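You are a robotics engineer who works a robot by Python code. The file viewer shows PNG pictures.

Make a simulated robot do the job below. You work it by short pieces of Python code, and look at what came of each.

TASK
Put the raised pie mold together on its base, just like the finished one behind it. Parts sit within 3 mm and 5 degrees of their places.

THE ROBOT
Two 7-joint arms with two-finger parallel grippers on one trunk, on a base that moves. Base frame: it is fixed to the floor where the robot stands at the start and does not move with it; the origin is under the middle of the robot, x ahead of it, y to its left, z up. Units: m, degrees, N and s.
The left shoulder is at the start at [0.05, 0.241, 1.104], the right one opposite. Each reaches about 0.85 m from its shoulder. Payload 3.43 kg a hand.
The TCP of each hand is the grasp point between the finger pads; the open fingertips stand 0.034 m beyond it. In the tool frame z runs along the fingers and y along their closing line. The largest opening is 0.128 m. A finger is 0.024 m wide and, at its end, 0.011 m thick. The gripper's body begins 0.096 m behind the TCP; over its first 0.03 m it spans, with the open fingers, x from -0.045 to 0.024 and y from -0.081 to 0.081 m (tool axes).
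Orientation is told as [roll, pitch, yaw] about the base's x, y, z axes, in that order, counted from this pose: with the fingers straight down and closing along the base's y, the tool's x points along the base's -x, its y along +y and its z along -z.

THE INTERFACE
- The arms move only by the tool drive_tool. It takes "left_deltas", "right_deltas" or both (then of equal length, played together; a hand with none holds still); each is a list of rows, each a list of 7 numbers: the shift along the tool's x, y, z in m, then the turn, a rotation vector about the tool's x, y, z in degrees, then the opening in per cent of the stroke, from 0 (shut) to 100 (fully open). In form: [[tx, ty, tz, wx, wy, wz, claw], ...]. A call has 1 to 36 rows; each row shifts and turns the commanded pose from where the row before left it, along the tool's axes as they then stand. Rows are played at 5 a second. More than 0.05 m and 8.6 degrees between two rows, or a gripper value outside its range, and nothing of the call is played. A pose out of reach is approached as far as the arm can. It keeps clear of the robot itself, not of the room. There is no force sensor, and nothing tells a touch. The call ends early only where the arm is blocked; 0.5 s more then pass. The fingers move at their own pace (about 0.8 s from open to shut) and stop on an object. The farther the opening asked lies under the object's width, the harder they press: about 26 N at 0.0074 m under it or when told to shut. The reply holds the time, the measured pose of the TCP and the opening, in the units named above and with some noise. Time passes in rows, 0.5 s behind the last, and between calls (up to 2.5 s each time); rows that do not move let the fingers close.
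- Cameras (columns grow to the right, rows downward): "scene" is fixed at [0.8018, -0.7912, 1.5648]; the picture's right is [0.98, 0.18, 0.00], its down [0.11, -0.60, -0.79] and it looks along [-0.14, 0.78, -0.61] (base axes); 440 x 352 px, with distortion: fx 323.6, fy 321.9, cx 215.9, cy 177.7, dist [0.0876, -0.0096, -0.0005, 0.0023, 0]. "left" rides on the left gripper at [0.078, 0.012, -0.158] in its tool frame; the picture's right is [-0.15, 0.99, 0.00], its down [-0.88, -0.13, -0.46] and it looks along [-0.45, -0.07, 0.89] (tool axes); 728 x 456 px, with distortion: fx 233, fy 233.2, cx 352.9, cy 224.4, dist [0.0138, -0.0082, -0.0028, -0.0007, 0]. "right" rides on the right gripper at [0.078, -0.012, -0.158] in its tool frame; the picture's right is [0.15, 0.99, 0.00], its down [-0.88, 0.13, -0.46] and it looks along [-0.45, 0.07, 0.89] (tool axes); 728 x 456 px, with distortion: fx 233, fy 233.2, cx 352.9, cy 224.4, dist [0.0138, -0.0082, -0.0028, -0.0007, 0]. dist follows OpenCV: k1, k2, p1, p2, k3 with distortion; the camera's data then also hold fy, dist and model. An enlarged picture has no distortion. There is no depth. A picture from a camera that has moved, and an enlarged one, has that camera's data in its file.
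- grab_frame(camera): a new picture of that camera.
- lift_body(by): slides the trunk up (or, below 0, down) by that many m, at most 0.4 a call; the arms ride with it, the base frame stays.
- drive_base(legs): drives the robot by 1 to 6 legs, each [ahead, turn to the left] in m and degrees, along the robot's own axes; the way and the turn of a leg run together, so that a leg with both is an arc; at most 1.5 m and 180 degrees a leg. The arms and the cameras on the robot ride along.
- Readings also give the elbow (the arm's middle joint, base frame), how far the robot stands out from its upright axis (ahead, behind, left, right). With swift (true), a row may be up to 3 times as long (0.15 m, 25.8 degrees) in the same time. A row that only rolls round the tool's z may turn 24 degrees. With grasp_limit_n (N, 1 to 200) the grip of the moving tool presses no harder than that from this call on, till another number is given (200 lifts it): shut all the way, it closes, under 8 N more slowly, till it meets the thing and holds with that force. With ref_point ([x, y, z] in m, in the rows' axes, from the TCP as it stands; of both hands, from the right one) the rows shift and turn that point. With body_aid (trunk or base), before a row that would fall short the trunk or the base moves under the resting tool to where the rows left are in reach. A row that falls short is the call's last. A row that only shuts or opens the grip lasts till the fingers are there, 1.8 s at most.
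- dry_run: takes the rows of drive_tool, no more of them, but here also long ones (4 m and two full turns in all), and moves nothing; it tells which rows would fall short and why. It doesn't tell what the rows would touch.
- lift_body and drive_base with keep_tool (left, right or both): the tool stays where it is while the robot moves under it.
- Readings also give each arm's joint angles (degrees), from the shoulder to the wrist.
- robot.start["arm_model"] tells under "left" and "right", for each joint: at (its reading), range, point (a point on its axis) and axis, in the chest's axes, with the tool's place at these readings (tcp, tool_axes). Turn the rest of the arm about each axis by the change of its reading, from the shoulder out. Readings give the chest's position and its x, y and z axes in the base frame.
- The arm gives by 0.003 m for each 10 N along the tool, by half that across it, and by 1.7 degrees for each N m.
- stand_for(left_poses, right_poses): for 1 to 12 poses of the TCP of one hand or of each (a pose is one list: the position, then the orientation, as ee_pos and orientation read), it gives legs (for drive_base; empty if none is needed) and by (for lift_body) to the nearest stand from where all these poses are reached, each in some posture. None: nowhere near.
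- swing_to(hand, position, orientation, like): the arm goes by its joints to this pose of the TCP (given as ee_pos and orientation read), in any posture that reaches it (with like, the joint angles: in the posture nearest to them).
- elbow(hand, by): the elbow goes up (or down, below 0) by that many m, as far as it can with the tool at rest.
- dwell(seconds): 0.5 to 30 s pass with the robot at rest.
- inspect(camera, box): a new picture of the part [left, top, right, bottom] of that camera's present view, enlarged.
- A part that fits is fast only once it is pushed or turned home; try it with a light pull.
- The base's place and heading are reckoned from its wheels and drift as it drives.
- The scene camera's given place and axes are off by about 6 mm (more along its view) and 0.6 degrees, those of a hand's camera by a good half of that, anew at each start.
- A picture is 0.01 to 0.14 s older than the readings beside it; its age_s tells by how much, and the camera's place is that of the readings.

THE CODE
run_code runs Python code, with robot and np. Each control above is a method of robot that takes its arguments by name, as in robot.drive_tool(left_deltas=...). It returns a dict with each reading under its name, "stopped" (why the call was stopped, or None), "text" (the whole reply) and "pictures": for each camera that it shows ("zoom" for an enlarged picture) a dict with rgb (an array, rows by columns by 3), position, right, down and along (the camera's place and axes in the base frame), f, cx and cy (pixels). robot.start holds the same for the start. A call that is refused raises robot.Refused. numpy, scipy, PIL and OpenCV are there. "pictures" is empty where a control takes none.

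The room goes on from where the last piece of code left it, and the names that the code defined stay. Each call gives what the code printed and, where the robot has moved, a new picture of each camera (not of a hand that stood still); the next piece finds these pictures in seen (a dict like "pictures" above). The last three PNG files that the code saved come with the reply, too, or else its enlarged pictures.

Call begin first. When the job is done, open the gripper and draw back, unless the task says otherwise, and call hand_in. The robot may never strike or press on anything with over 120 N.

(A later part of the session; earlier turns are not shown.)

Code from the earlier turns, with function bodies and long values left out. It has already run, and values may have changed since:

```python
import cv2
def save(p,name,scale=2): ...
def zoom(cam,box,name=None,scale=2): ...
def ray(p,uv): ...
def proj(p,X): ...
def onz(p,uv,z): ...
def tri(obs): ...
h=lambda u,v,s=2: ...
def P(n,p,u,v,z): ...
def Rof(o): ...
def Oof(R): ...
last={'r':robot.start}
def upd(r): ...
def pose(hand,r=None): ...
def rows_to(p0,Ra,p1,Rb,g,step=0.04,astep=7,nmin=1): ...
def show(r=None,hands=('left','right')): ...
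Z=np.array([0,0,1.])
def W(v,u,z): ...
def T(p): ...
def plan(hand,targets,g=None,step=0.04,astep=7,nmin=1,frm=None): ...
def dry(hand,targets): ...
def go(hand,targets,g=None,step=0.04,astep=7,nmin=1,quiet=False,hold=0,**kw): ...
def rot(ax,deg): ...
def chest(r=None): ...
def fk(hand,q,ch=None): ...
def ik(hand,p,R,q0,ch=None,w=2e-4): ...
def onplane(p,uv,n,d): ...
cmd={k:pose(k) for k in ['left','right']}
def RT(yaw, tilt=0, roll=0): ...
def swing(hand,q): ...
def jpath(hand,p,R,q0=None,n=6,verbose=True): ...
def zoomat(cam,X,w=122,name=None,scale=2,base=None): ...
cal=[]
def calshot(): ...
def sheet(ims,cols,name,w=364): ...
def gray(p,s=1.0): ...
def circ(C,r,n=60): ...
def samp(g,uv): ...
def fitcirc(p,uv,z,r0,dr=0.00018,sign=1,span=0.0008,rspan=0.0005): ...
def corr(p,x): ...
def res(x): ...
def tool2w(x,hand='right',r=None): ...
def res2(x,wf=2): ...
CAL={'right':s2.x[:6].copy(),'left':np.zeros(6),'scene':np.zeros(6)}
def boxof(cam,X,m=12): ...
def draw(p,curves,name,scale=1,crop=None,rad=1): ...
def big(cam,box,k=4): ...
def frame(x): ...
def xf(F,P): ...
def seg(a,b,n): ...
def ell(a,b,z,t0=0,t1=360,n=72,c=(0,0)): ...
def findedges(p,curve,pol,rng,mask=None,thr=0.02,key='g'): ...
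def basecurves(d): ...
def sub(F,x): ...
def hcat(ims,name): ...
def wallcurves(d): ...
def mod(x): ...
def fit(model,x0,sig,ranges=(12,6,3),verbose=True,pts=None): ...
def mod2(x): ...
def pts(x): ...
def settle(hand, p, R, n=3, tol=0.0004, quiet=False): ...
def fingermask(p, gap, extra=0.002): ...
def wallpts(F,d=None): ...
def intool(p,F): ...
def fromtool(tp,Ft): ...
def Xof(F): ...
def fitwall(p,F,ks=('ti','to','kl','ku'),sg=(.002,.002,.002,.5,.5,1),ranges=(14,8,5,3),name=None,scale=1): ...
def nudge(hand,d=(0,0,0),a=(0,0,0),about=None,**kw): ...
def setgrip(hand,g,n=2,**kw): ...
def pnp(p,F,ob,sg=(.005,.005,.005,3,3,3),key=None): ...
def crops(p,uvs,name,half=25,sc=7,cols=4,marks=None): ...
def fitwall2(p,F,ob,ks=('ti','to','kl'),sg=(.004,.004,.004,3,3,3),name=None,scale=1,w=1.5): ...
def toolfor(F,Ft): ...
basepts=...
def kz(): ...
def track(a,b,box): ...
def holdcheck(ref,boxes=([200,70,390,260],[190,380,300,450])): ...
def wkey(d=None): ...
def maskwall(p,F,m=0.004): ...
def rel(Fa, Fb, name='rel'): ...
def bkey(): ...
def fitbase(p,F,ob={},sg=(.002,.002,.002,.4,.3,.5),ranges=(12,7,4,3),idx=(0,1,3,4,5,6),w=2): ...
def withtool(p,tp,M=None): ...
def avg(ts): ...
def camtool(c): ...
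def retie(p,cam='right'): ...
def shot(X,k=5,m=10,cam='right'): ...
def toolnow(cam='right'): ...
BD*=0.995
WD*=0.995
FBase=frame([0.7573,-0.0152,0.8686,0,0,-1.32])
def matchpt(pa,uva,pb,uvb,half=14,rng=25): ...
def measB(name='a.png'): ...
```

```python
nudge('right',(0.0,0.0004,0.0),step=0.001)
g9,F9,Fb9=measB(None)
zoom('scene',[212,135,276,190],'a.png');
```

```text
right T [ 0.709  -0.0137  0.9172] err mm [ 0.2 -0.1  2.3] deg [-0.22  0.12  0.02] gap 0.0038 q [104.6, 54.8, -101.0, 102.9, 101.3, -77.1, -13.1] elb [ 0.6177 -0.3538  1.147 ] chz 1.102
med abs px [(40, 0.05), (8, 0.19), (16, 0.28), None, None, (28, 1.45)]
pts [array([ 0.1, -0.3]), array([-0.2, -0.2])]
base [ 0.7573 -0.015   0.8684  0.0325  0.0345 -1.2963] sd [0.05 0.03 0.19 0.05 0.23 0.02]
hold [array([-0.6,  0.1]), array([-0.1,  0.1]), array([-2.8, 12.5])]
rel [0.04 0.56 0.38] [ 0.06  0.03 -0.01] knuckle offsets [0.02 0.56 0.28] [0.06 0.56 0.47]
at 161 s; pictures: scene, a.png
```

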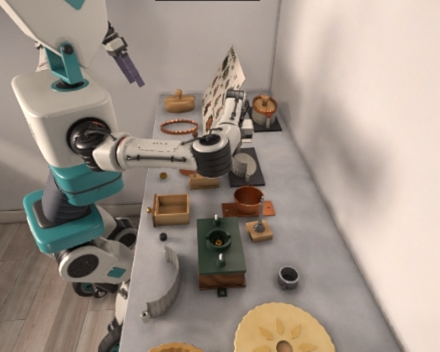

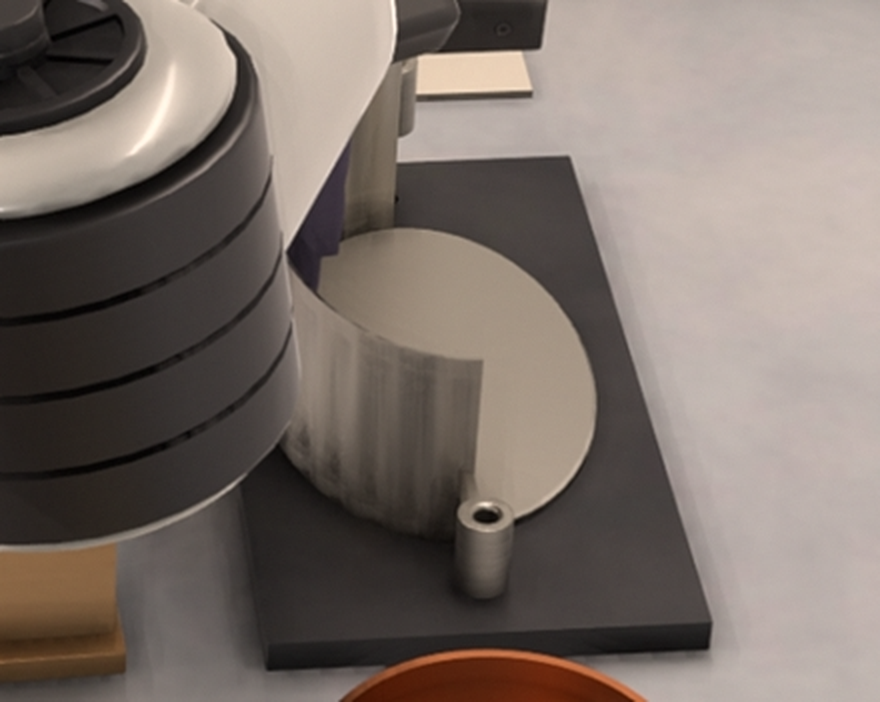

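```python
for i in range(3):
    e,_=rel(F9,Fb9)
    if abs(e[1])<0.0003 and abs(e[0])<0.0003: break
    nudge('right',(-e[0]*0.7,-e[1]*0.6,0.0),step=0.001)
    g9,F9,Fb9=measB(None)
save(np.zeros((10,10,3),np.uint8),'a.png')
```

```text
rel [0.04 0.56 0.38] [ 0.06  0.03 -0.01] knuckle offsets [0.02 0.56 0.28] [0.06 0.56 0.47]
right T [ 0.7082 -0.0161  0.9161] err mm [-0.7 -2.3  1.2] deg [-0.22  0.02  0.  ] gap 0.0038 q [104.6, 54.9, -101.0, 103.1, 101.2, -77.1, -12.9] elb [ 0.6177 -0.3538  1.147 ] chz 1.102
med abs px [(40, 0.09), (8, 0.13), (17, 0.15), None, None, (29, 1.29)]
pts [array([ 0.1, -0.2]), array([ 0. , -0.1])]
base [ 0.7574 -0.0153  0.8682  0.0394  0.0655 -1.3025] sd [0.05 0.03 0.19 0.05 0.22 0.02]
hold [array([-0.5,  0. ]), array([-0. ,  0.2]), array([-3.4, 18.3])]
rel [-0.4  -0.16  0.17] [-0.07 -0.05 -0.03] knuckle offsets [-0.44 -0.16  0.3 ] [-0.36 -0.16  0.05]
rel [-0.4  -0.16  0.17] [-0.07 -0.05 -0.03] knuckle offsets [-0.44 -0.16  0.3 ] [-0.36 -0.16  0.05]
right T [ 0.7081 -0.016   0.9161] err mm [-1.  -2.2  1.2] deg [-0.22  0.02  0.  ] gap 0.0038 q [104.6, 54.9, -101.0, 103.1, 101.1, -77.1, -12.9] elb [ 0.6177 -0.3538  1.147 ] chz 1.102
med abs px [(40, 0.08), (8, 0.07), (17, 0.21), None, None, (29, 1.51)]
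pts [array([ 0.1, -0.2]), array([-0.1, -0.1])]
base [ 0.7574 -0.0152  0.8682  0.0906  0.0607 -1.2997] sd [0.05 0.03 0.19 0.05 0.22 0.02]
hold [array([-0.5,  0. ]), array([-0.1,  0.2]), array([-3.4, 15.9])]
rel [-0.44 -0.1   0.21] [-0.07 -0.04 -0.02] knuckle offsets [-0.48 -0.1   0.33] [-0.4 -0.1  0.1]
rel [-0.44 -0.1   0.21] [-0.07 -0.04 -0.02] knuckle offsets [-0.48 -0.1   0.33] [-0.4 -0.1  0.1]
right T [ 0.7081 -0.016   0.9161] err mm [-1.3 -2.3  1.2] deg [-0.22  0.02  0.  ] gap 0.0038 q [104.6, 54.9, -101.0, 103.1, 101.1, -77.1, -12.9] elb [ 0.6177 -0.3538  1.147 ] chz 1.102
med abs px [(40, 0.08), (8, 0.08), (17, 0.18), None, None, (29, 1.53)]
pts [array([ 0.1, -0.2]), array([-0.1, -0.1])]
base [ 0.7574 -0.0152  0.8682  0.09    0.0632 -1.2992] sd [0.05 0.03 0.19 0.05 0.22 0.02]
hold [array([-0.6,  0. ]), array([-0.1,  0.2]), array([-3.4, 15.9])]
rel [-0.44 -0.09  0.21] [-0.07 -0.05 -0.02] knuckle offsets [-0.48 -0.09  0.32] [-0.4  -0.09  0.1 ]
at 164 s; pictures: scene, a.png
```

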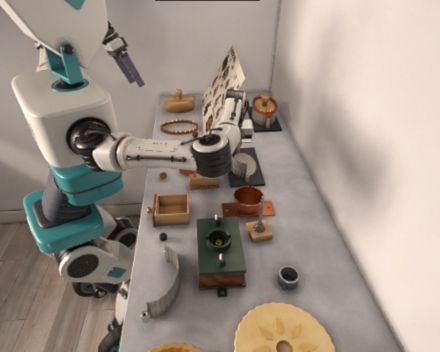

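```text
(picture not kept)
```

```python
setgrip('right',7,2); setgrip('right',20,2)
nudge('right',(0,0,0.075),step=0.012)
go('right',[(W(0.757,-0.022,1.0),RT(88.7,10))],g=100,step=0.02); upd(robot.dwell(seconds=0.5))
g10=shot(np.r_[wallpts(FBase),basepts(FBase)])
q=dict(g10); q['mask']=maskwall(g10,FBase)
Fb10=fitbase(q,FBase,ranges=(20,12,7,4,3),idx=range(7))
draw(g10,[xf(Fb10,c) for c in wallcurves(WD).values()]+[xf(Fb10,c) for c,_ in basecurves(BD)],'a.png');
K=wkey()
crops(g10,proj(g10,xf(Fb10,[K['kl'],K['ku'],K['tmo'],K['tpi']])),'b.png',half=60,sc=3,marks=np.concatenate([proj(g10,xf(Fb10,wallcurves(WD)[k])) for k in ('kl','ku','to','ti')]))
```

```text
gap 0.0097 [ 0.7081 -0.0159  0.9162] None
gap 0.0259 [ 0.7081 -0.0159  0.9162] None
right T [ 0.7061 -0.0156  0.9914] err mm [-3.4 -1.9  1.5] deg [-0.22  0.02  0.  ] gap 0.0259 q [110.8, 53.4, -96.5, 99.9, 106.8, -85.8, -13.1] elb [ 0.617  -0.349   1.1739] chz 1.1059
right T [ 0.7537 -0.0218  1.0012] err mm [-3.3  0.2  1.2] deg [-0.2   0.1  -0.38] gap 0.1281 q [110.3, 49.3, -96.4, 87.2, 106.4, -90.6, -20.7] elb [ 0.6203 -0.3276  1.1794] chz 1.1059
med abs px [(40, 0.07), (10, 0.03), (18, 0.45), (20, 0.14), None, None, (34, 0.75)]
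base [ 0.7569 -0.0151  0.8679 -0.0217 -0.0943 -1.2565] sd [0.07 0.05 0.19 0.11 0.22 0.04]
at 169 s; pictures: scene, right, a.png, b.png
```

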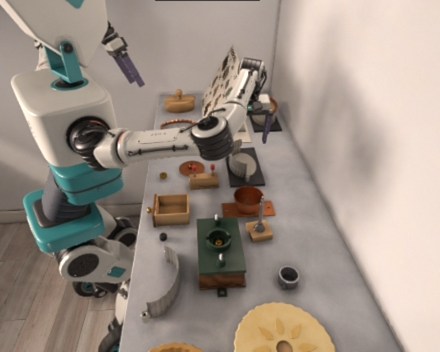

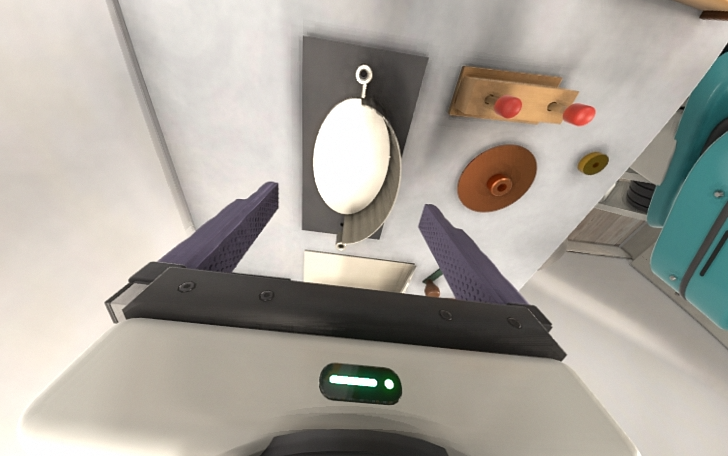

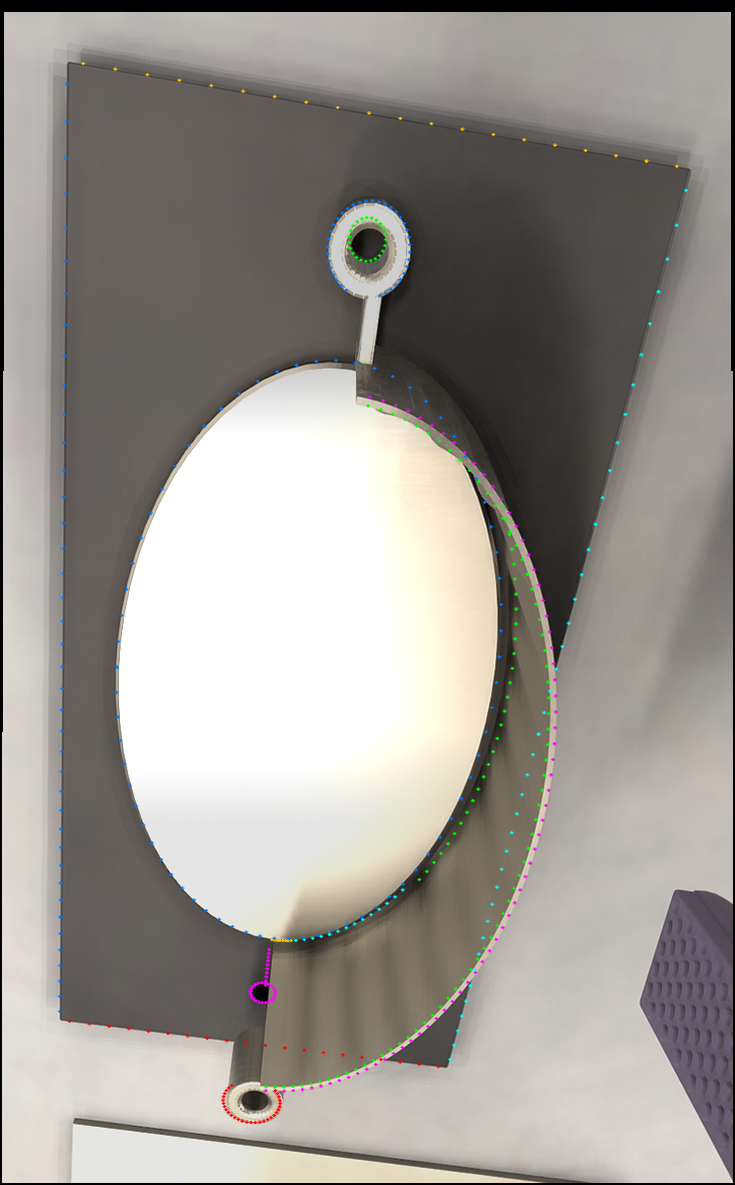

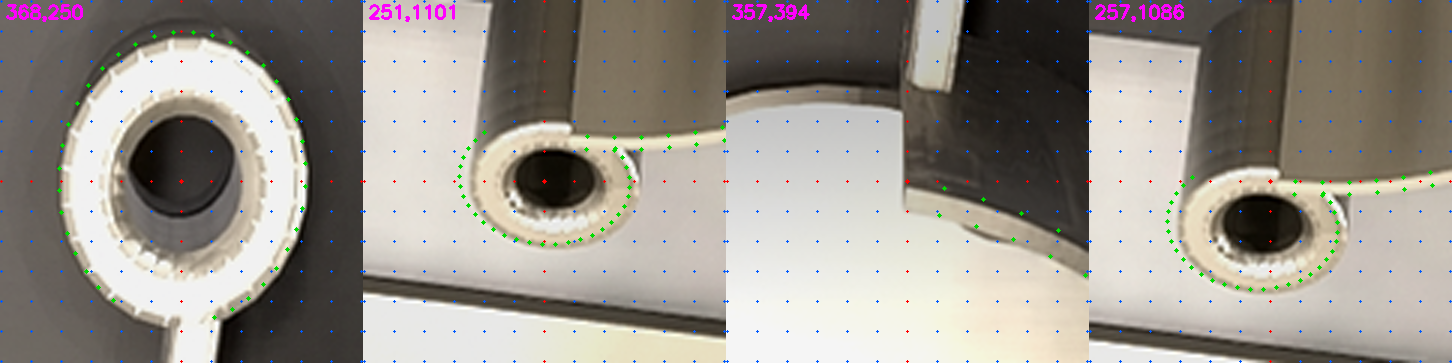

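```python
FB10=fitwall2(g10,Fb10,dict(kl=(369,250.5),ku=(254.3,1101.3),tmo=(356.5,396)),ks=('to','kl','ku'),sg=(.002,.002,.001,.3,.3,1))
rel(FB10,Fb10)
t=[(W(0.72,-0.08,1.09),RT(88.7,10)),(W(0.62,-0.3,1.09),RT(88.7,8)),(W(0.52,-0.49,1.03),RT(88.7,8))]
r=dry('right',t+[(W(0.52,-0.49,0.905),RT(88.7,12))])
q0=np.array(last['r']['right_joint angles'])
for p_,R_ in t+[(W(0.52,-0.49,0.905),RT(88.7,12))]:
    q0,e=ik('right',p_,R_,q0); print(q0.round(),round(e,3),T(fk('right',q0)[2][3]))
```

```text
pnp [ 0.7564 -0.015   0.868  -0.2161  0.0081 -1.0223] [-0.4  0.3 -0.1  0.1  0.4 -0.3]
med abs px [(70, 0.33), (36, 0.13), (30, 1.07)]
pts [array([-0.1,  0.8]), array([-0.7, -0.4]), array([ 0.3, -0.4])]
wall [ 0.7564 -0.0149  0.8677 -0.1641  0.0893 -1.0817] sd [0.12 0.09 0.18 0.09 0.13 0.04]
rel [-0.5   0.13 -0.26] [-0.14  0.18  0.17] knuckle offsets [-0.21  0.13 -0.02] [-0.8   0.13 -0.49]
right hand would fall short: row 2, 3, 4 (row 2: joint 1, 6 at its end (1 is at the shoulder); short by 0.06 m and 0.0 degrees; another posture of the arm reaches the last pose; with body_aid the robot looks for a place from which the rows are in reach)
[ 120.   56.  -92.   91.  112. -103.  -20.] 0.0 [ 0.5971 -0.3679  1.2019]
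[  53.  103.  -15.  112.  120. -115.  -35.] 0.001 [ 0.4474 -0.5175  1.1599]
[  84.  139.  -59.  111.  114. -113.  -80.] 0.0 [ 0.246  -0.5295  1.1386]
[ 93. 144. -84. 116. 103. -97. -87.] 0.0 [ 0.2212 -0.5226  1.097 ]
at 169 s; pictures: scene
```

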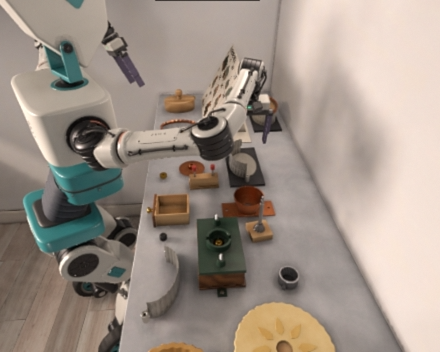

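```python
zs=zoom('scene',[180,200,280,300],'a.png')
for nm,path in {'a':[(0.70,-0.06,1.035),(0.62,-0.16,1.035),(0.55,-0.3,1.035),(0.52,-0.49,1.03)],'b':[(0.75,-0.08,1.06),(0.70,-0.25,1.06),(0.62,-0.45,1.06),(0.52,-0.49,1.03)]}.items():
    for tl_ in (12,4):
        print(nm,tl_); r=dry('right',[(W(*p_),RT(88.7,tl_)) for p_ in path]+[(W(0.52,-0.49,0.905),RT(88.7,12))])
save(cal[7]['full'],'b.png',2)
```

```text
a 12
every row is in reach
a 4
every row is in reach
b 12
right hand would fall short: row 3, 4, 5 (row 3: joint 6 at its end (1 is at the shoulder); short by 0.183 m and 0.0 degrees; another posture of the arm reaches the last pose; with body_aid the robot looks for a place from which the rows are in reach)
b 4
right hand would fall short: row 3, 4, 5 (row 3: joint 1, 6 at its end (1 is at the shoulder); short by 0.182 m and 0.0 degrees; another posture of the arm reaches the last pose; with body_aid the robot looks for a place from which the rows are in reach)
at 169 s; pictures: scene, a.png, b.png
```

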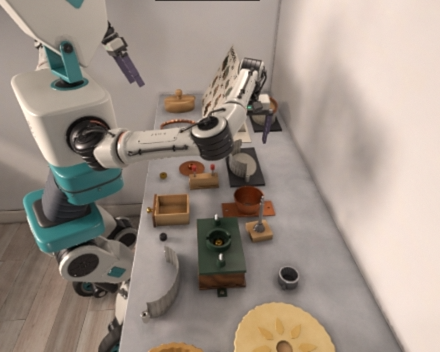

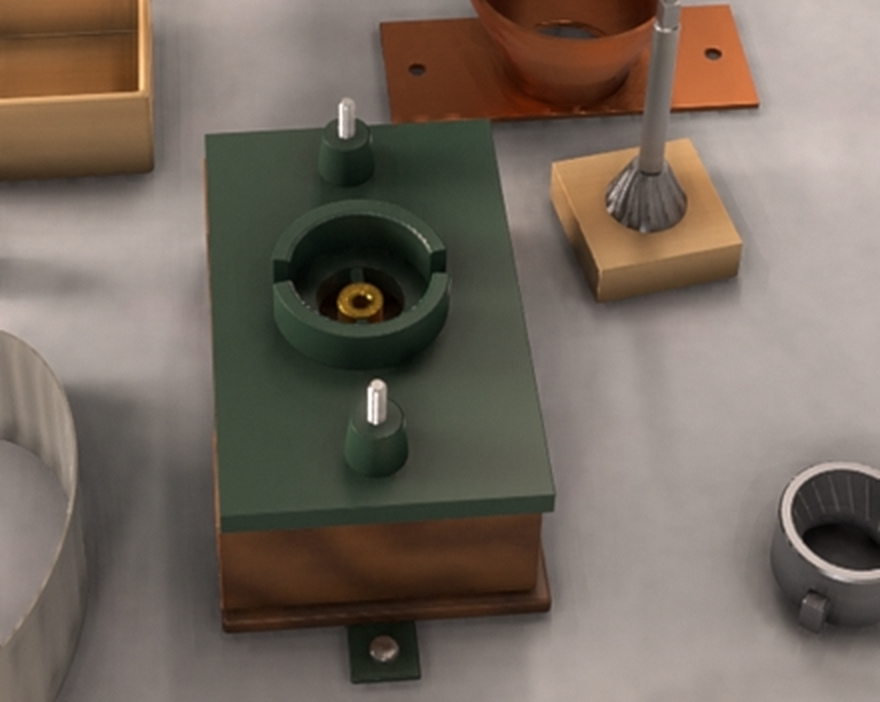

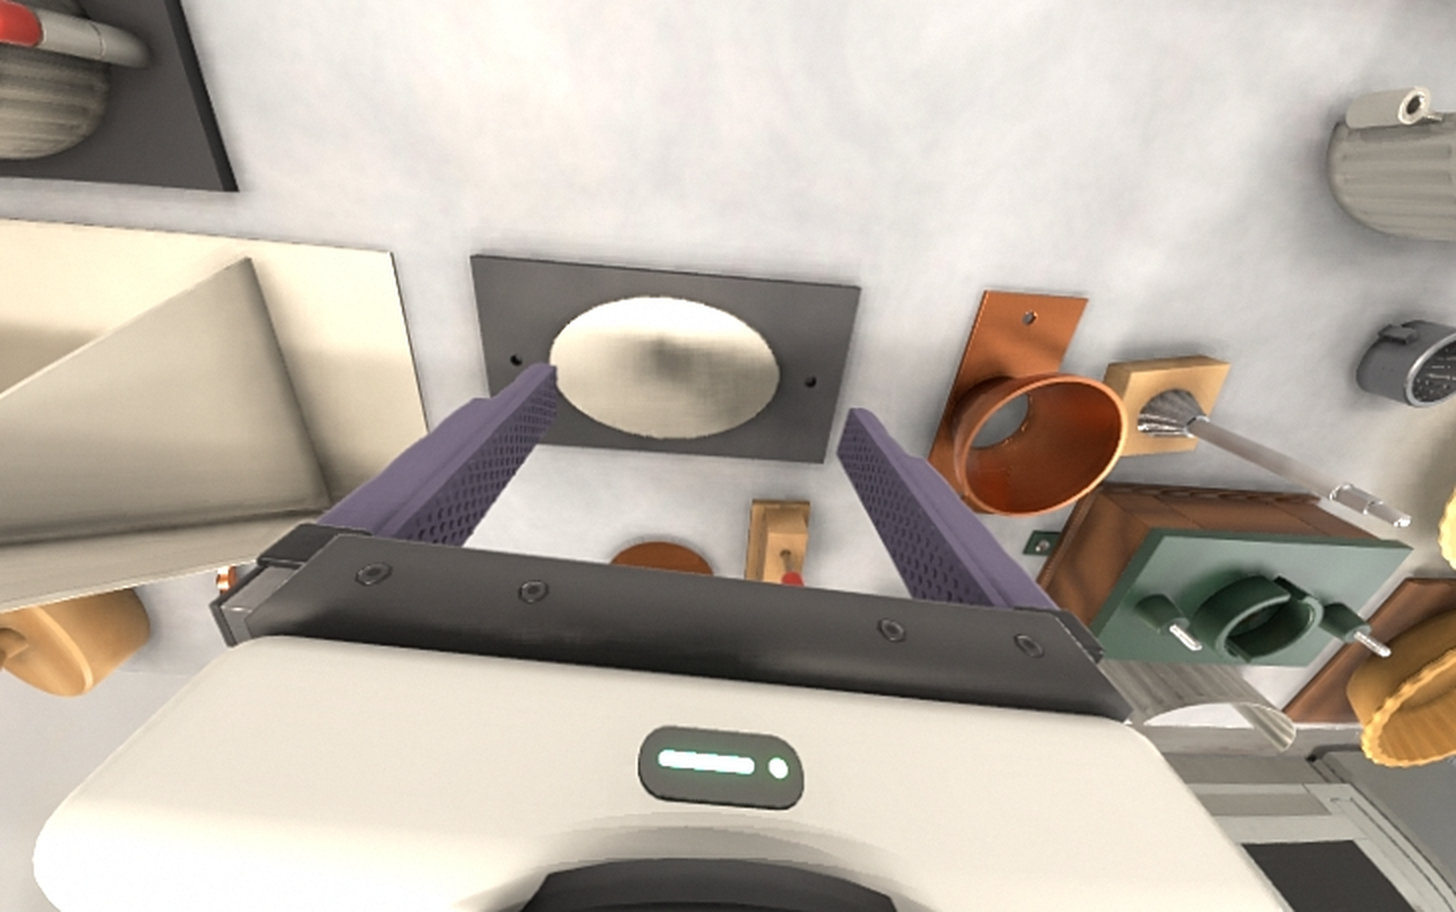

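```python
c7=corr(cal[7]['full'],CAL['right'])
for a,b in [((1197,647),(347,100)),((1388,652),(377,382)),((1408,547),(553,496))]:
    X,rs=tri([(c7,h(*a)),(zs,h(*b))]);print(T(X),rs)
pathA=[(W(*p_),RT(88.7,10)) for p_ in [(0.74,-0.04,1.035),(0.62,-0.16,1.035),(0.55,-0.3,1.035),(0.51,-0.49,1.02)]]
r=dry('right',pathA)
if 'every row' in r['text']:
    go('right',pathA[:1],g=40,step=0.02)
    for w_ in pathA[1:3]: go('right',[w_],step=0.012)
```

```text
[ 0.6259 -0.3517  0.9591] [0.0026 0.0026]
[ 0.6249 -0.4838  0.959 ] [0.0017 0.0017]
[ 0.6814 -0.5054  0.922 ] [0.0006 0.0006]
every row is in reach
right T [ 0.7396 -0.0415  1.0386] err mm [-0.4 -1.5  3.6] deg [-0.   -0.1  -0.02] gap 0.0508 q [114.6, 52.1, -95.2, 90.3, 108.7, -94.6, -19.7] elb [ 0.6134 -0.3439  1.1926] chz 1.1078
right T [ 0.6175 -0.1628  1.0365] err mm [-2.5 -2.8  1.5] deg [ 0.09 -0.4  -0.07] gap 0.0508 q [122.7, 79.7, -90.5, 122.7, 115.1, -103.0, -11.3] elb [ 0.5365 -0.4649  1.1437] chz 1.1045
right T [ 0.5493 -0.304   1.0367] err mm [-0.7 -4.   1.7] deg [-0.   -0.2   0.07] gap 0.0508 q [103.5, 110.9, -61.0, 130.9, 122.3, -115.1, -29.9] elb [ 0.3959 -0.5358  1.094 ] chz 1.1077
at 177 s; pictures: scene, right
```

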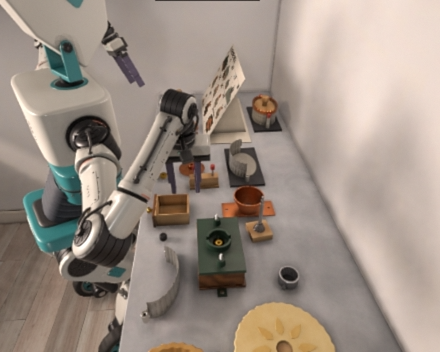

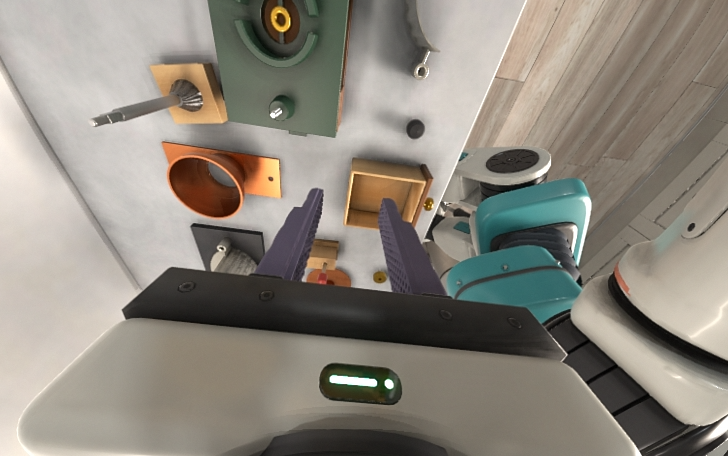

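```python
t=[(W(0.52,-0.42,1.01),RT(88.7,10)),(W(0.505,-0.495,0.985),RT(88.7,10))]
r=dry('right',t)
if 'every row' in r['text']:
    go('right',t[:1],step=0.012); go('right',t[1:],g=80,step=0.012); upd(robot.dwell(seconds=0.5))
    FA=frame([0.466,-0.495,0.8585,0,0,178.7])
    g11=shot(wallpts(FA),m=22); draw(g11,[xf(FA,c) for c in wallcurves(WD).values()],'a.png')
```

```text
every row is in reach
right T [ 0.5162 -0.4226  1.012 ] err mm [-3.8 -2.6  2. ] deg [-0.   -0.2   0.07] gap 0.0508 q [90.9, 137.5, -61.0, 123.6, 116.9, -110.8, -66.1] elb [ 0.2522 -0.5319  1.1155] chz 1.1072
right T [ 0.5019 -0.4958  0.988 ] err mm [-3.1 -0.8  3. ] deg [ 0.2 -0.   0.1] gap 0.1022 q [89.2, 144.1, -67.1, 113.6, 110.8, -109.5, -84.6] elb [ 0.2185 -0.5228  1.1155] chz 1.1029
at 182 s; pictures: scene, right, a.png
```

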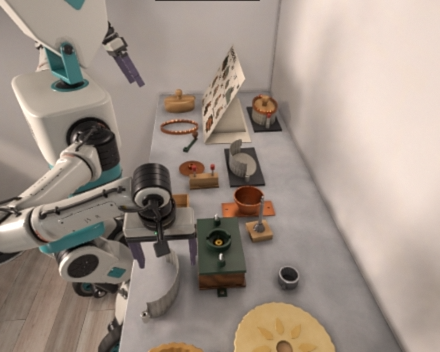

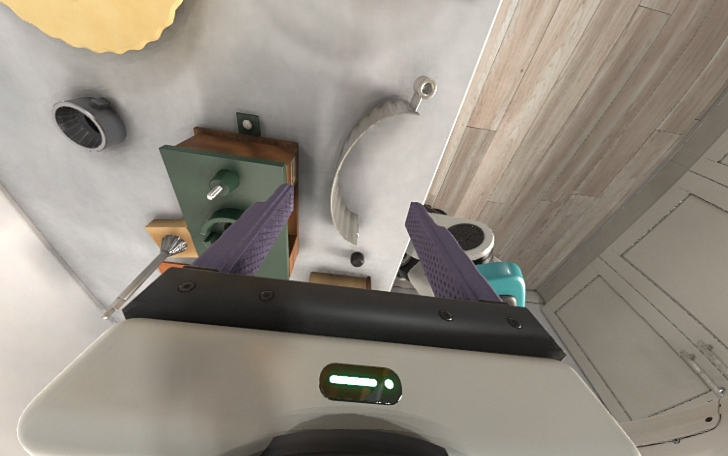

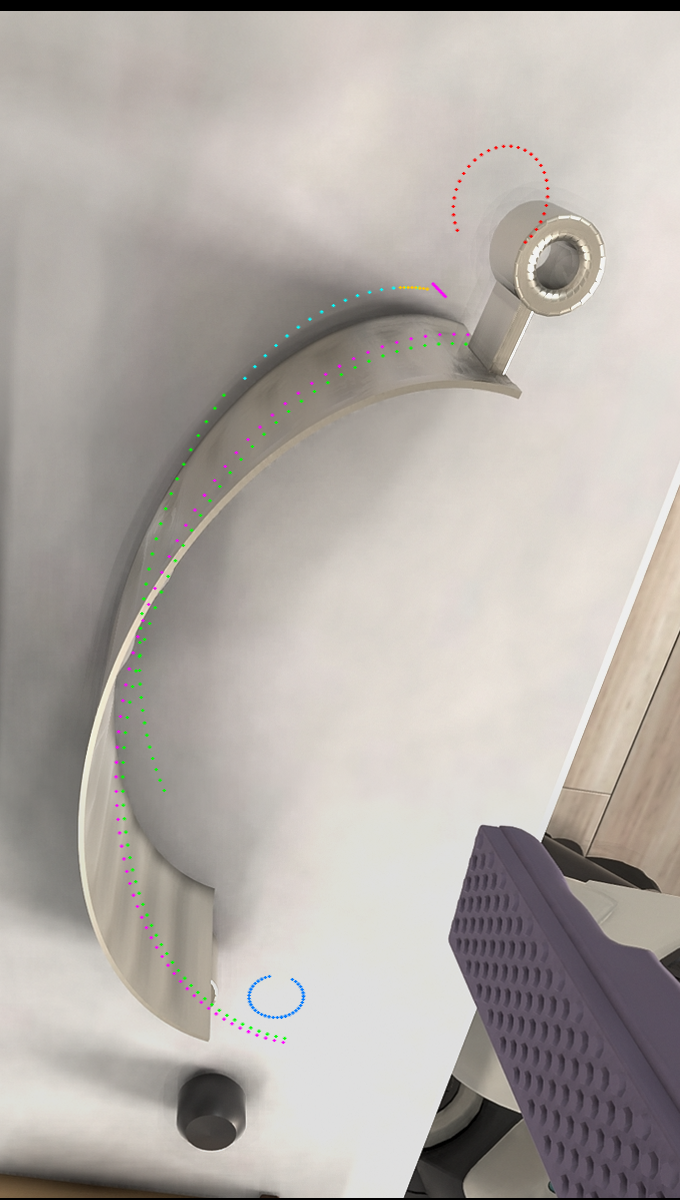

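```python
FA=pnp(g11,FA,dict(ku=(559.5,265),tp=(520.5,395),tmi=(209.5,1037),bm=(214,888)),(.02,.02,.002,.3,.3,10))
FA=fitwall2(g11,FA,dict(ku=(559.5,265),tp=(520.5,395),tmi=(209.5,1037),bm=(214,888)),ks=('ti','to','ku'),sg=(.002,.002,.002,.3,.3,1),name='a.png',scale=0.8)
xA=Xof(FA); xA[3:5]=0; FA=frame(xA)
Rg=RT(90+xA[5]%360-180,12)
tip=xf(FA,[-(WD[1]+WD[2]/2)+0.0013,-0.004,WD[3]-0.047]); pg=tip-0.034*Rg[:,2]; print(T(pg))
t=[(pg+0.07*Z,Rg)]
r=dry('right',t+[(pg,Rg)])
if 'every row' in r['text']:
    go('right',t[:1],g=25,step=0.015,hold=3)
    e=pg+0.07*Z-toolnow()[0]; print(T(e))
    nudge('right',T(e)+(0,0,-0.07),step=0.01); upd(robot.dwell(seconds=0.5))
    g12=shot(wallpts(FA)); draw(g12,[xf(FA,c) for c in wallcurves(WD).values()],'b.png')
    Ft=intool(g12,FA); print('wall mid in tool',xf(Ft,wkey()['mid']),Ft[1])
```

```text
pnp [  0.4713  -0.4896   0.8571   0.1639   0.0436 167.8105] [-0.1  0.4  0.2 -0.5 -0.2  0.3  0.1 -0.1]
pnp [  0.4714  -0.4896   0.8572   0.2078   0.0685 167.8231] [-0.1  0.4  0.1 -0.4 -0.1  0.3  0.1 -0.3]
med abs px [(65, 0.41), (68, 0.18), (30, 1.21)]
pts [array([-0.3,  0.5]), array([ 0.1, -0.1]), array([-0.2,  0.6]), array([-0.2, -0.2])]
wall [  0.4715  -0.4897   0.8573   0.2303   0.1481 167.8317] sd [0.13 0.15 0.21 0.11 0.13 0.06]
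[ 0.5185 -0.5029  0.9063]
every row is in reach
right T [ 0.5159 -0.5053  0.9786] err mm [-2.6 -2.4  2.3] deg [ 0.12  0.07 -0.21] gap 0.032 q [88.9, 143.7, -69.7, 110.8, 110.5, -105.7, -76.4] elb [ 0.2235 -0.5253  1.1146] chz 1.1028
[ 0.0029  0.0032 -0.0021]
right T [ 0.5184 -0.5026  0.9063] err mm [-2.9 -2.8  2.1] deg [ 0.12  0.07 -0.21] gap 0.032 q [95.7, 145.7, -84.1, 114.4, 101.6, -98.0, -78.3] elb [ 0.2143 -0.5217  1.084 ] chz 1.1059
wall mid in tool [-0.0059 -0.0012 -0.0124] [[ 0.0035  0.9778 -0.2095]
 [ 1.     -0.0032  0.002 ]
 [ 0.0013 -0.2095 -0.9778]]
at 185 s; pictures: scene, right, a.png, b.png
```

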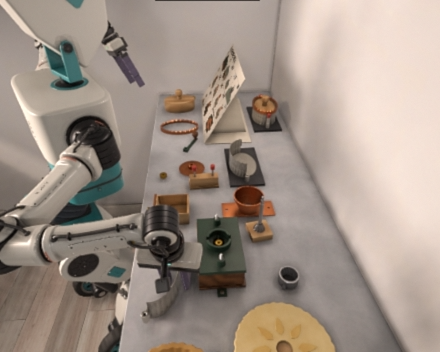

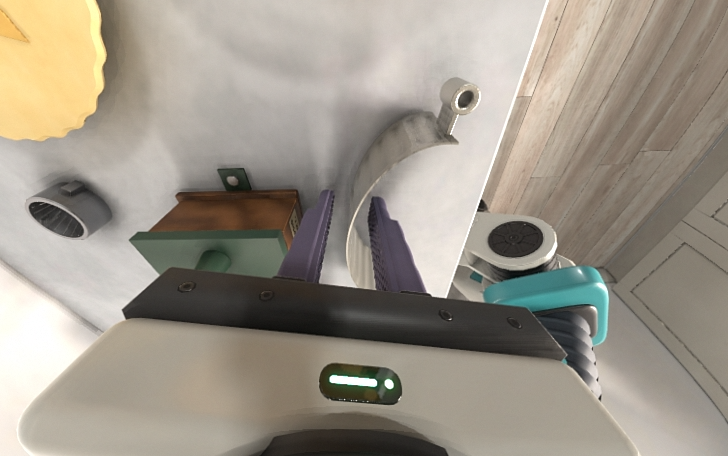

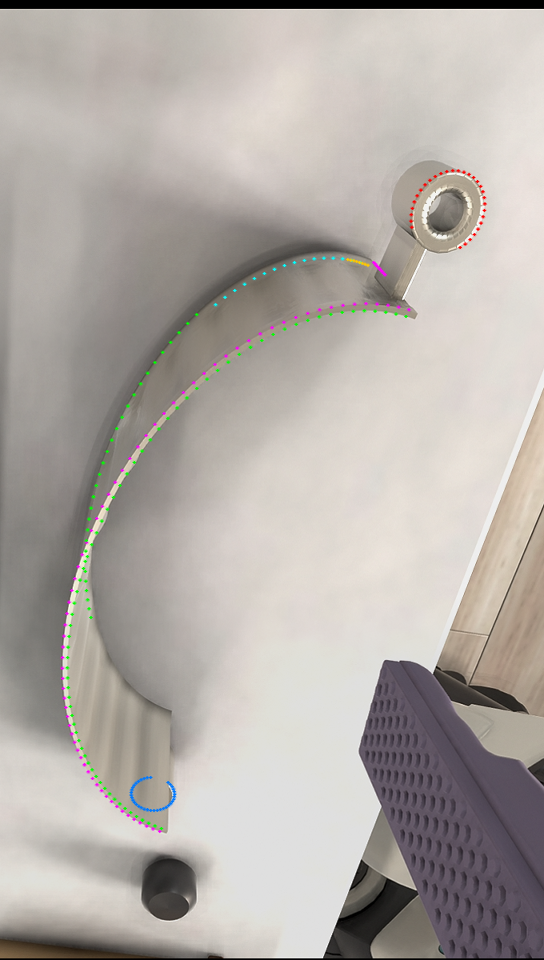

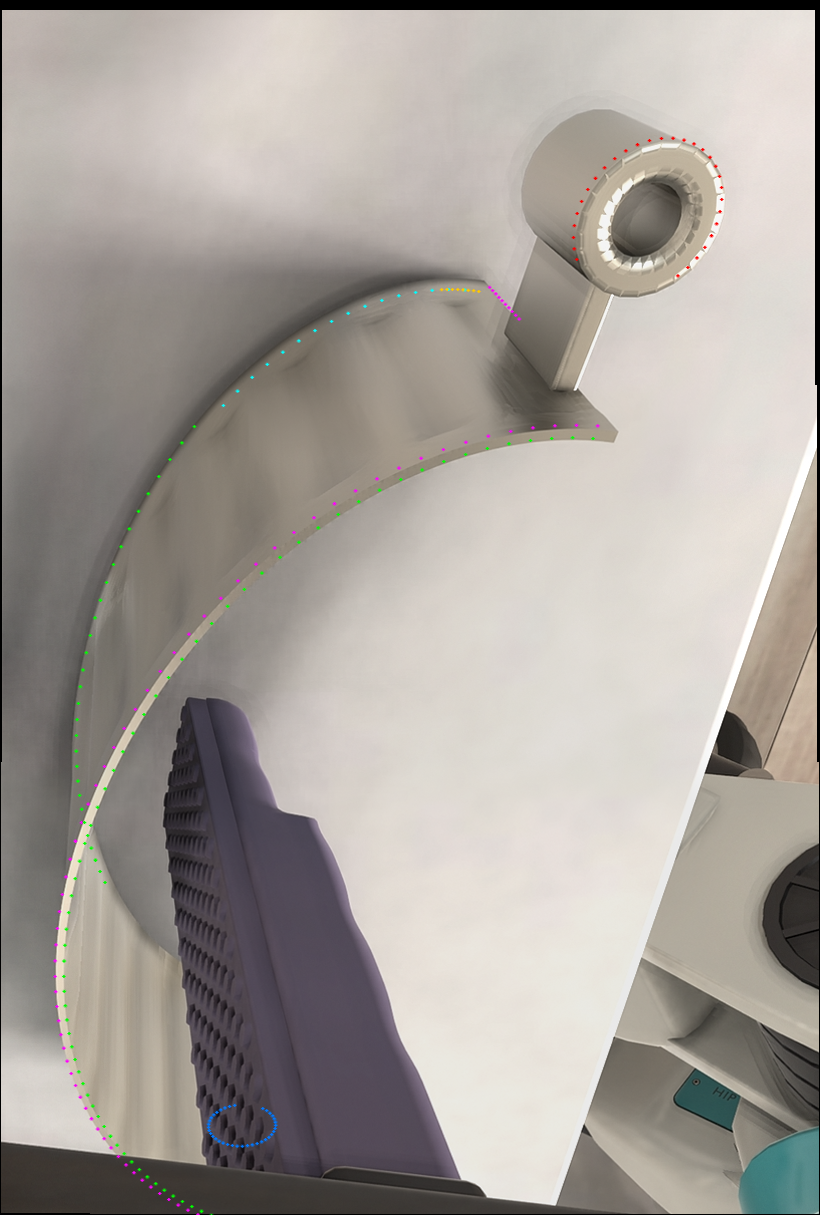

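```python
FtA=intool(g12,FA)
setgrip('right',8); setgrip('right',0,4)
def kz(): return zoom('right',[365,65,517,160])
boxesA=([380,50,580,250],[360,300,480,400])
ks=[kz()]
nudge('right',(0,0,0.006),step=0.003); ks.append(kz())
for i in range(3):
    r=upd(robot.dwell(seconds=1.5)); print(r['right_finger_gap'],T(r['right_ee_pos'])); ks.append(kz())
for k in ks[1:]: print([track(ks[0],k,b) for b in boxesA])
F=fromtool(toolnow(),FtA)
g13=shot(wallpts(F)); F=fromtool(g13['tool'],FtA); draw(g13,[xf(F,c) for c in wallcurves(WD).values()],'a.png');
K=wkey()
crops(g13,proj(g13,xf(F,[K['ku'],K['tp'],K['bp'],K['bm']])),'b.png',half=35,sc=5)
```

```text
gap 0.0102 [ 0.5184 -0.5028  0.9063] None
gap 0.004 [ 0.5184 -0.5027  0.9063] None
right T [ 0.5189 -0.5029  0.9127] err mm [-2.5 -3.2  2.5] deg [ 0.1  -0.02 -0.13] gap 0.004 q [95.2, 145.5, -83.0, 114.3, 102.2, -98.6, -78.1] elb [ 0.2154 -0.5193  1.087 ] chz 1.1059
0.004 [ 0.5188 -0.5035  0.912 ]
0.004 [ 0.5187 -0.5036  0.912 ]
0.004 [ 0.5187 -0.5035  0.912 ]
[(array([-0.9, -0.9]), 0.98), (array([-0.7, -0.7]), 0.96)]
[(array([-1.5, -1.5]), 0.94), (array([-1. , -1.2]), 0.98)]
[(array([-1.7, -1.7]), 0.96), (array([-1.2, -1.4]), 0.96)]
[(array([-1.8, -1.8]), 0.98), (array([-1.3, -1.5]), 0.95)]
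at 193 s; pictures: scene, right, a.png, b.png
```

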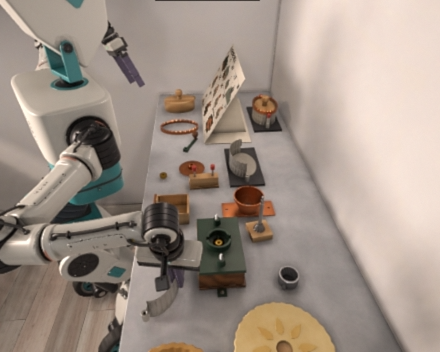

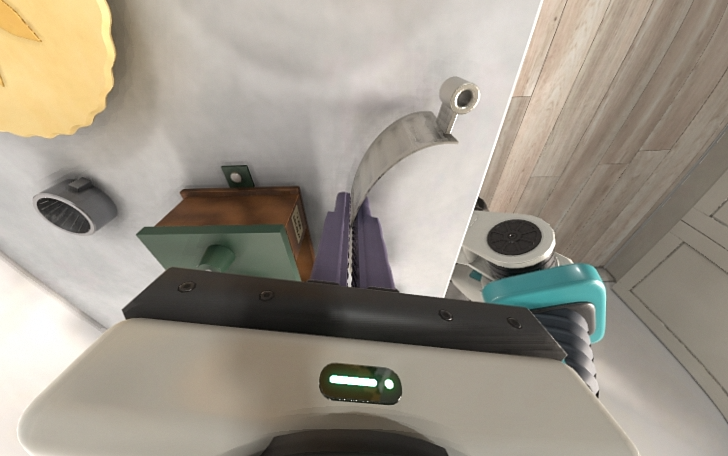

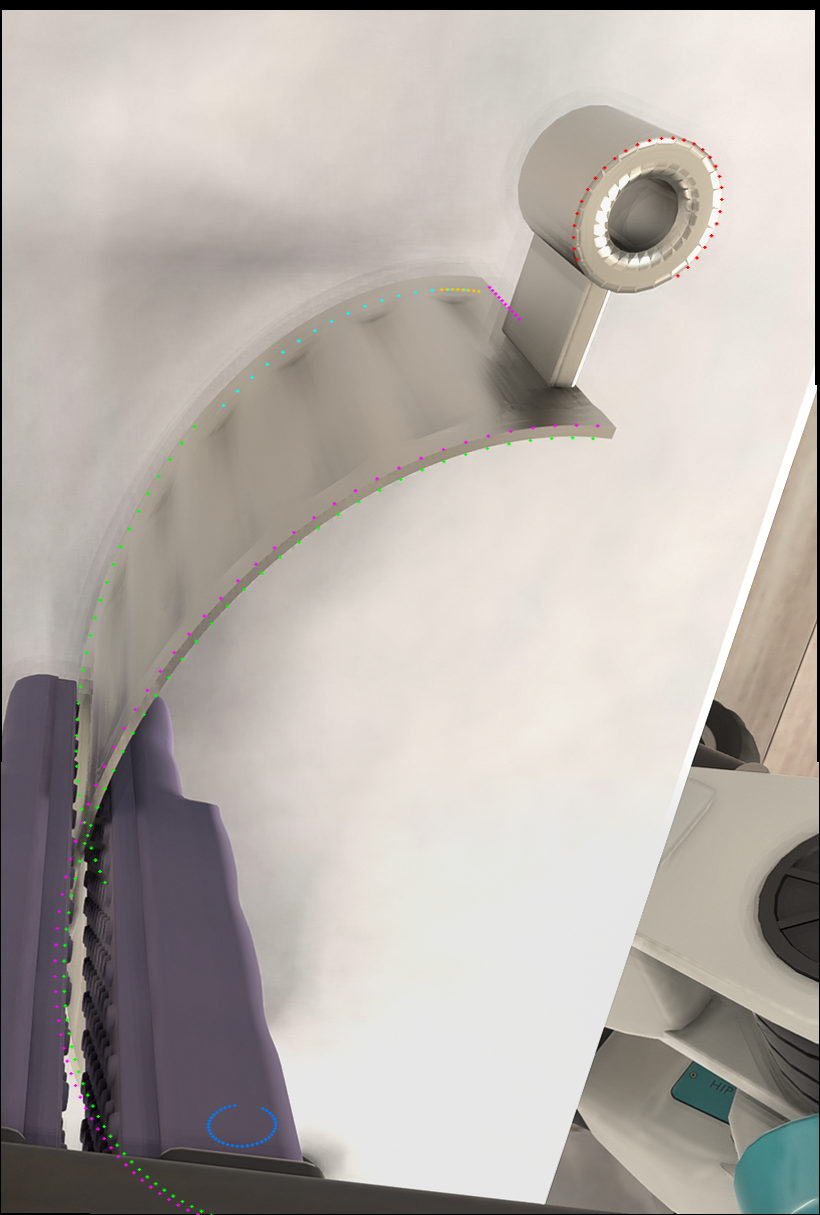

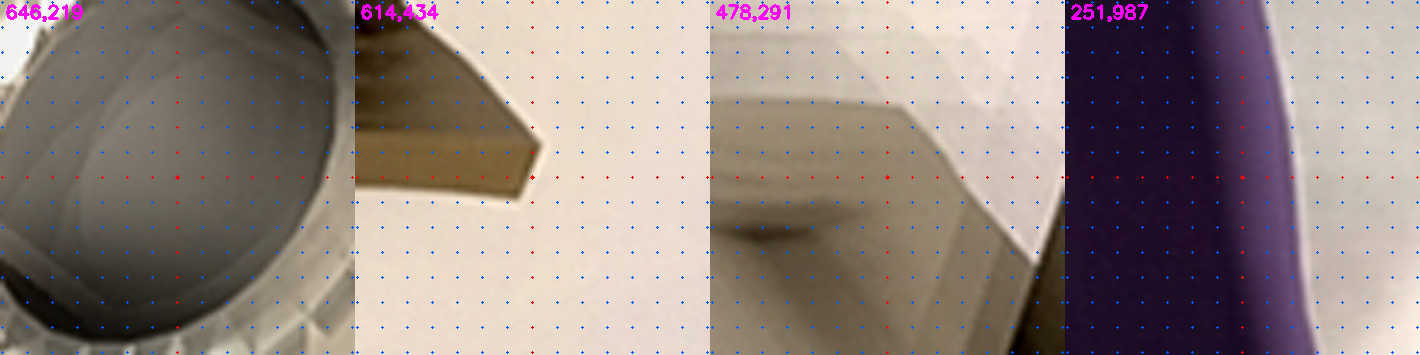

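```python
_wk2=wkey
def wkey(d=None):
    K=_wk2(d); a,b,t,H,hd,ro,z1,z2,fl=WD if d is None else d
    K['bpo']=[-0.0005,a+t-fl,0]; K['bmo']=[-0.0005,-a-t+fl,0]; return K
obA=dict(ku=(648.5,216),tpo=(615.8,427.6),tpi=(611.3,438.3),bpo=(481.3,277))
F13=fitwall2(g13,F,obA,ks=('ti','ku'),sg=(.001,.001,.001,.3,.5,.7),name='a.png',scale=0.8)
FtA=intool(g13,F13); print('wall mid in tool',xf(FtA,wkey()['mid']),FtA[1])
def reds(p,minA=30):
    im=p['rgb'].astype(int); m=((im[...,0]-im[...,1]>70)&(np.abs(im[...,1]-im[...,2])<22)).astype(np.uint8)
    n,l,st,c=cv2.connectedComponentsWithStats(cv2.morphologyEx(m,cv2.MORPH_CLOSE,np.ones((5,5))))
    return [c[i] for i in range(1,n) if st[i,4]>minA]
cf=[corr(withtool(d['full'],avg([d['pose'],camtool(d['full'])])),CAL['right']) for d in cal]
for g_ in (W(0.59,-0.118,0.94),W(0.645,-0.118,0.94)):
    ob=[]
    for p in cf:
        rr=reds(p); pr=proj(p,g_)
        if rr:
            c=min(rr,key=lambda c:np.linalg.norm(c-pr))
            if np.linalg.norm(c-pr)<25 and c[1]>15: ob.append((p,c))
    X,rs=tri(ob); print(T(X),rs*1000)
Rc=RT(88.7,12)
pathA=[(W(0.517,-0.50,0.96),cmd['right'][1]),(W(0.515,-0.49,1.01),Rc),(W(0.525,-0.42,1.02),Rc),(W(0.55,-0.3,1.025),Rc),(W(0.62,-0.16,1.025),Rc),(W(0.74,-0.04,1.02),Rc),(W(0.83,-0.02,1.0),Rc)]
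r=dry('right',pathA)
```

```text
pnp [  0.4726  -0.4916   0.8632   0.3625  -0.0091 167.5231] [-0.7  0.1  0.8 -1.1 -0.2  0.8  0.3  0.4]
med abs px [(23, 1.19), (29, 1.65)]
pts [array([-1.3,  0.2]), array([ 0.9, -0.9]), array([0., 1.]), array([ 0.1, -0.1])]
wall [  0.4722  -0.4916   0.8629   0.4425   0.0827 167.7816] sd [0.27 0.13 0.44 0.09 0.1  0.15]
wall mid in tool [-0.0056 -0.0016 -0.0124] [[ 0.0017  0.9763 -0.2164]
 [ 1.     -0.0013  0.0019]
 [ 0.0016 -0.2164 -0.9763]]
[ 0.5767 -0.1064  0.9317] [0.7327 0.4868 0.2362 0.8721 0.3735 0.3203]
[ 0.6363 -0.1055  0.9287] [1.4071 1.1824 0.5901 0.4093 2.0041 0.7986 5.2182 0.8868 1.4592]
every row is in reach
at 193 s; pictures: scene, a.png
```

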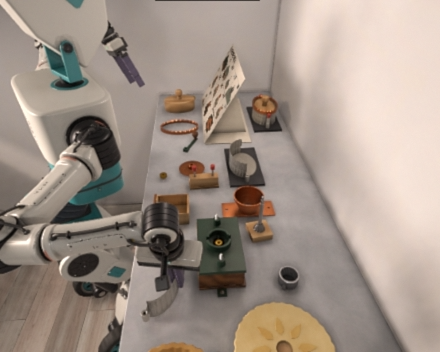

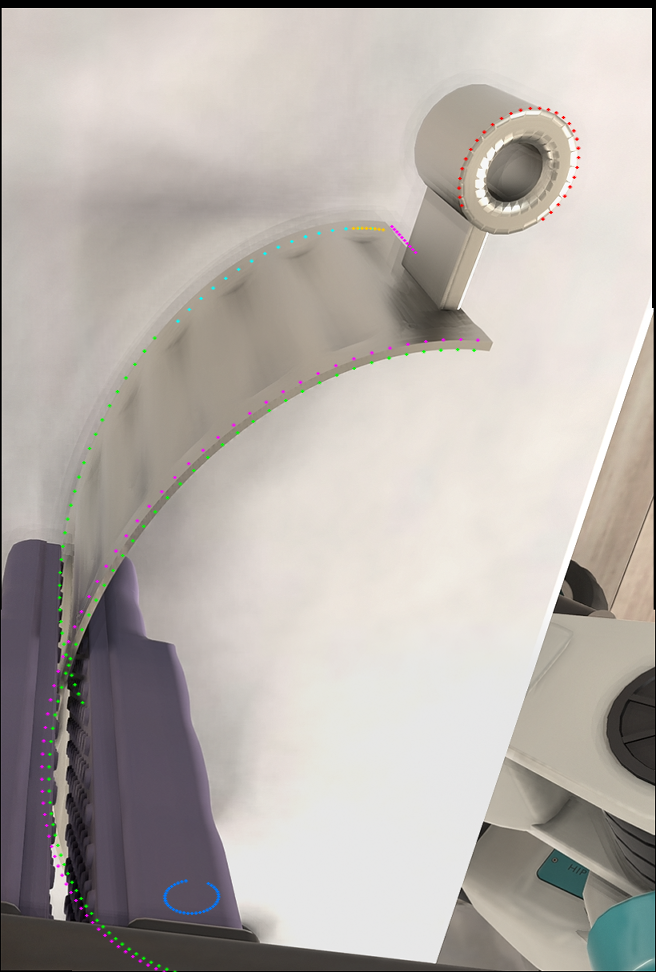

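```python
kref=kz()
pathA=[(W(0.519,-0.50,0.95),cmd['right'][1]),(W(0.515,-0.47,1.0),Rc),(W(0.525,-0.40,1.01),Rc),(W(0.55,-0.3,1.01),Rc),(W(0.62,-0.16,1.01),Rc),(W(0.73,-0.05,1.005),Rc),(W(0.835,-0.02,0.998),Rc)]
r=dry('right',pathA)
if 'every row' in r['text']:
    for w_ in pathA:
        go('right',[w_],step=0.006,astep=1.5)
        if holdcheck(kref,boxesA)>12: break
save(np.zeros((10,10,3),np.uint8),'a.png')
```

```text
every row is in reach
right T [ 0.5166 -0.5038  0.952 ] err mm [-2.4 -3.8  2. ] deg [ 0.12  0.07 -0.11] gap 0.004 q [92.4, 144.5, -75.4, 113.0, 106.8, -103.1, -76.7] elb [ 0.2171 -0.5224  1.101 ] chz 1.1059
   hold [(array([-0.1, -0.1]), 0.88), (array([-0.1, -0.1]), 0.95)] 0.004
right T [ 0.5122 -0.472   0.9995] err mm [-2.8 -2.  -0.5] deg [ 0.1  -0.1  -0.22] gap 0.004 q [89.3, 141.4, -65.2, 115.1, 114.1, -109.8, -79.0] elb [ 0.2315 -0.524   1.1189] chz 1.1059
   hold [(array([-0.1, -0. ]), 0.67), (array([-0.1, -0.2]), 0.56)] 0.004
right T [ 0.5242 -0.4053  1.0108] err mm [-0.8 -5.3  0.8] deg [-0.   -0.1  -0.32] gap 0.004 q [86.5, 137.4, -60.1, 124.4, 120.2, -106.0, -64.6] elb [ 0.2543 -0.5318  1.1292] chz 1.1059
   hold [(array([-0.1, -0.1]), 0.68), (array([-0.1, -0.2]), 0.63)] 0.004
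right T [ 0.5511 -0.3033  1.013 ] err mm [ 1.1 -3.3  3. ] deg [ 0.1  -0.1  -0.32] gap 0.004 q [79.2, 122.4, -50.9, 132.7, 123.7, -98.3, -41.4] elb [ 0.3365 -0.5398  1.1464] chz 1.1045
   hold [(array([-0.1, -0.2]), 0.88), (array([ 0. , -0.2]), 0.93)] 0.004
right T [ 0.6186 -0.1625  1.011 ] err mm [-1.4 -2.5  1. ] deg [ 0.1  -0.1  -0.22] gap 0.004 q [70.7, 79.5, -38.9, 125.4, 109.3, -106.0, -10.1] elb [ 0.5442 -0.4668  1.0965] chz 1.1045
   hold [(array([-0.1, -0.2]), 0.66), (array([ 0. , -0.2]), 0.7)] 0.004
right T [ 0.728  -0.0526  1.0063] err mm [-2.  -2.6  1.3] deg [-0.   -0.1  -0.32] gap 0.004 q [85.0, 54.4, -59.6, 97.3, 94.0, -104.9, -15.9] elb [ 0.6214 -0.3508  1.1025] chz 1.11
   hold [(array([ 0.1, -0.8]), 0.35), (array([ 0.3, -0.2]), 0.57)] 0.004
right T [ 0.8337 -0.0225  0.9997] err mm [-1.3 -2.5  1.7] deg [ 0.  -0.  -0.2] gap 0.004 q [89.1, 39.8, -62.7, 64.5, 84.6, -103.9, -35.3] elb [ 0.6429 -0.2735  1.114 ] chz 1.11
   hold [(array([ 0. , -0.4]), 0.57), (array([ 0.4, -0.1]), 0.48)] 0.004
at 219 s; pictures: scene, right, a.png
```

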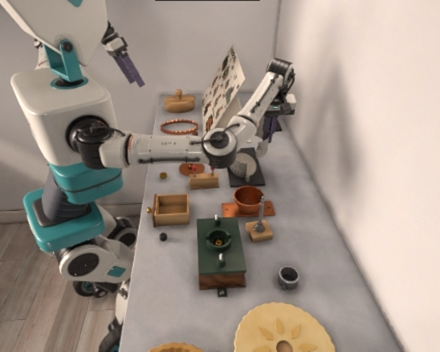

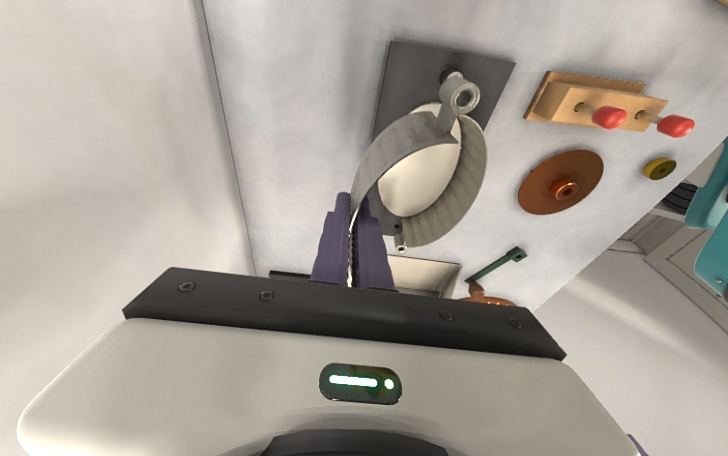

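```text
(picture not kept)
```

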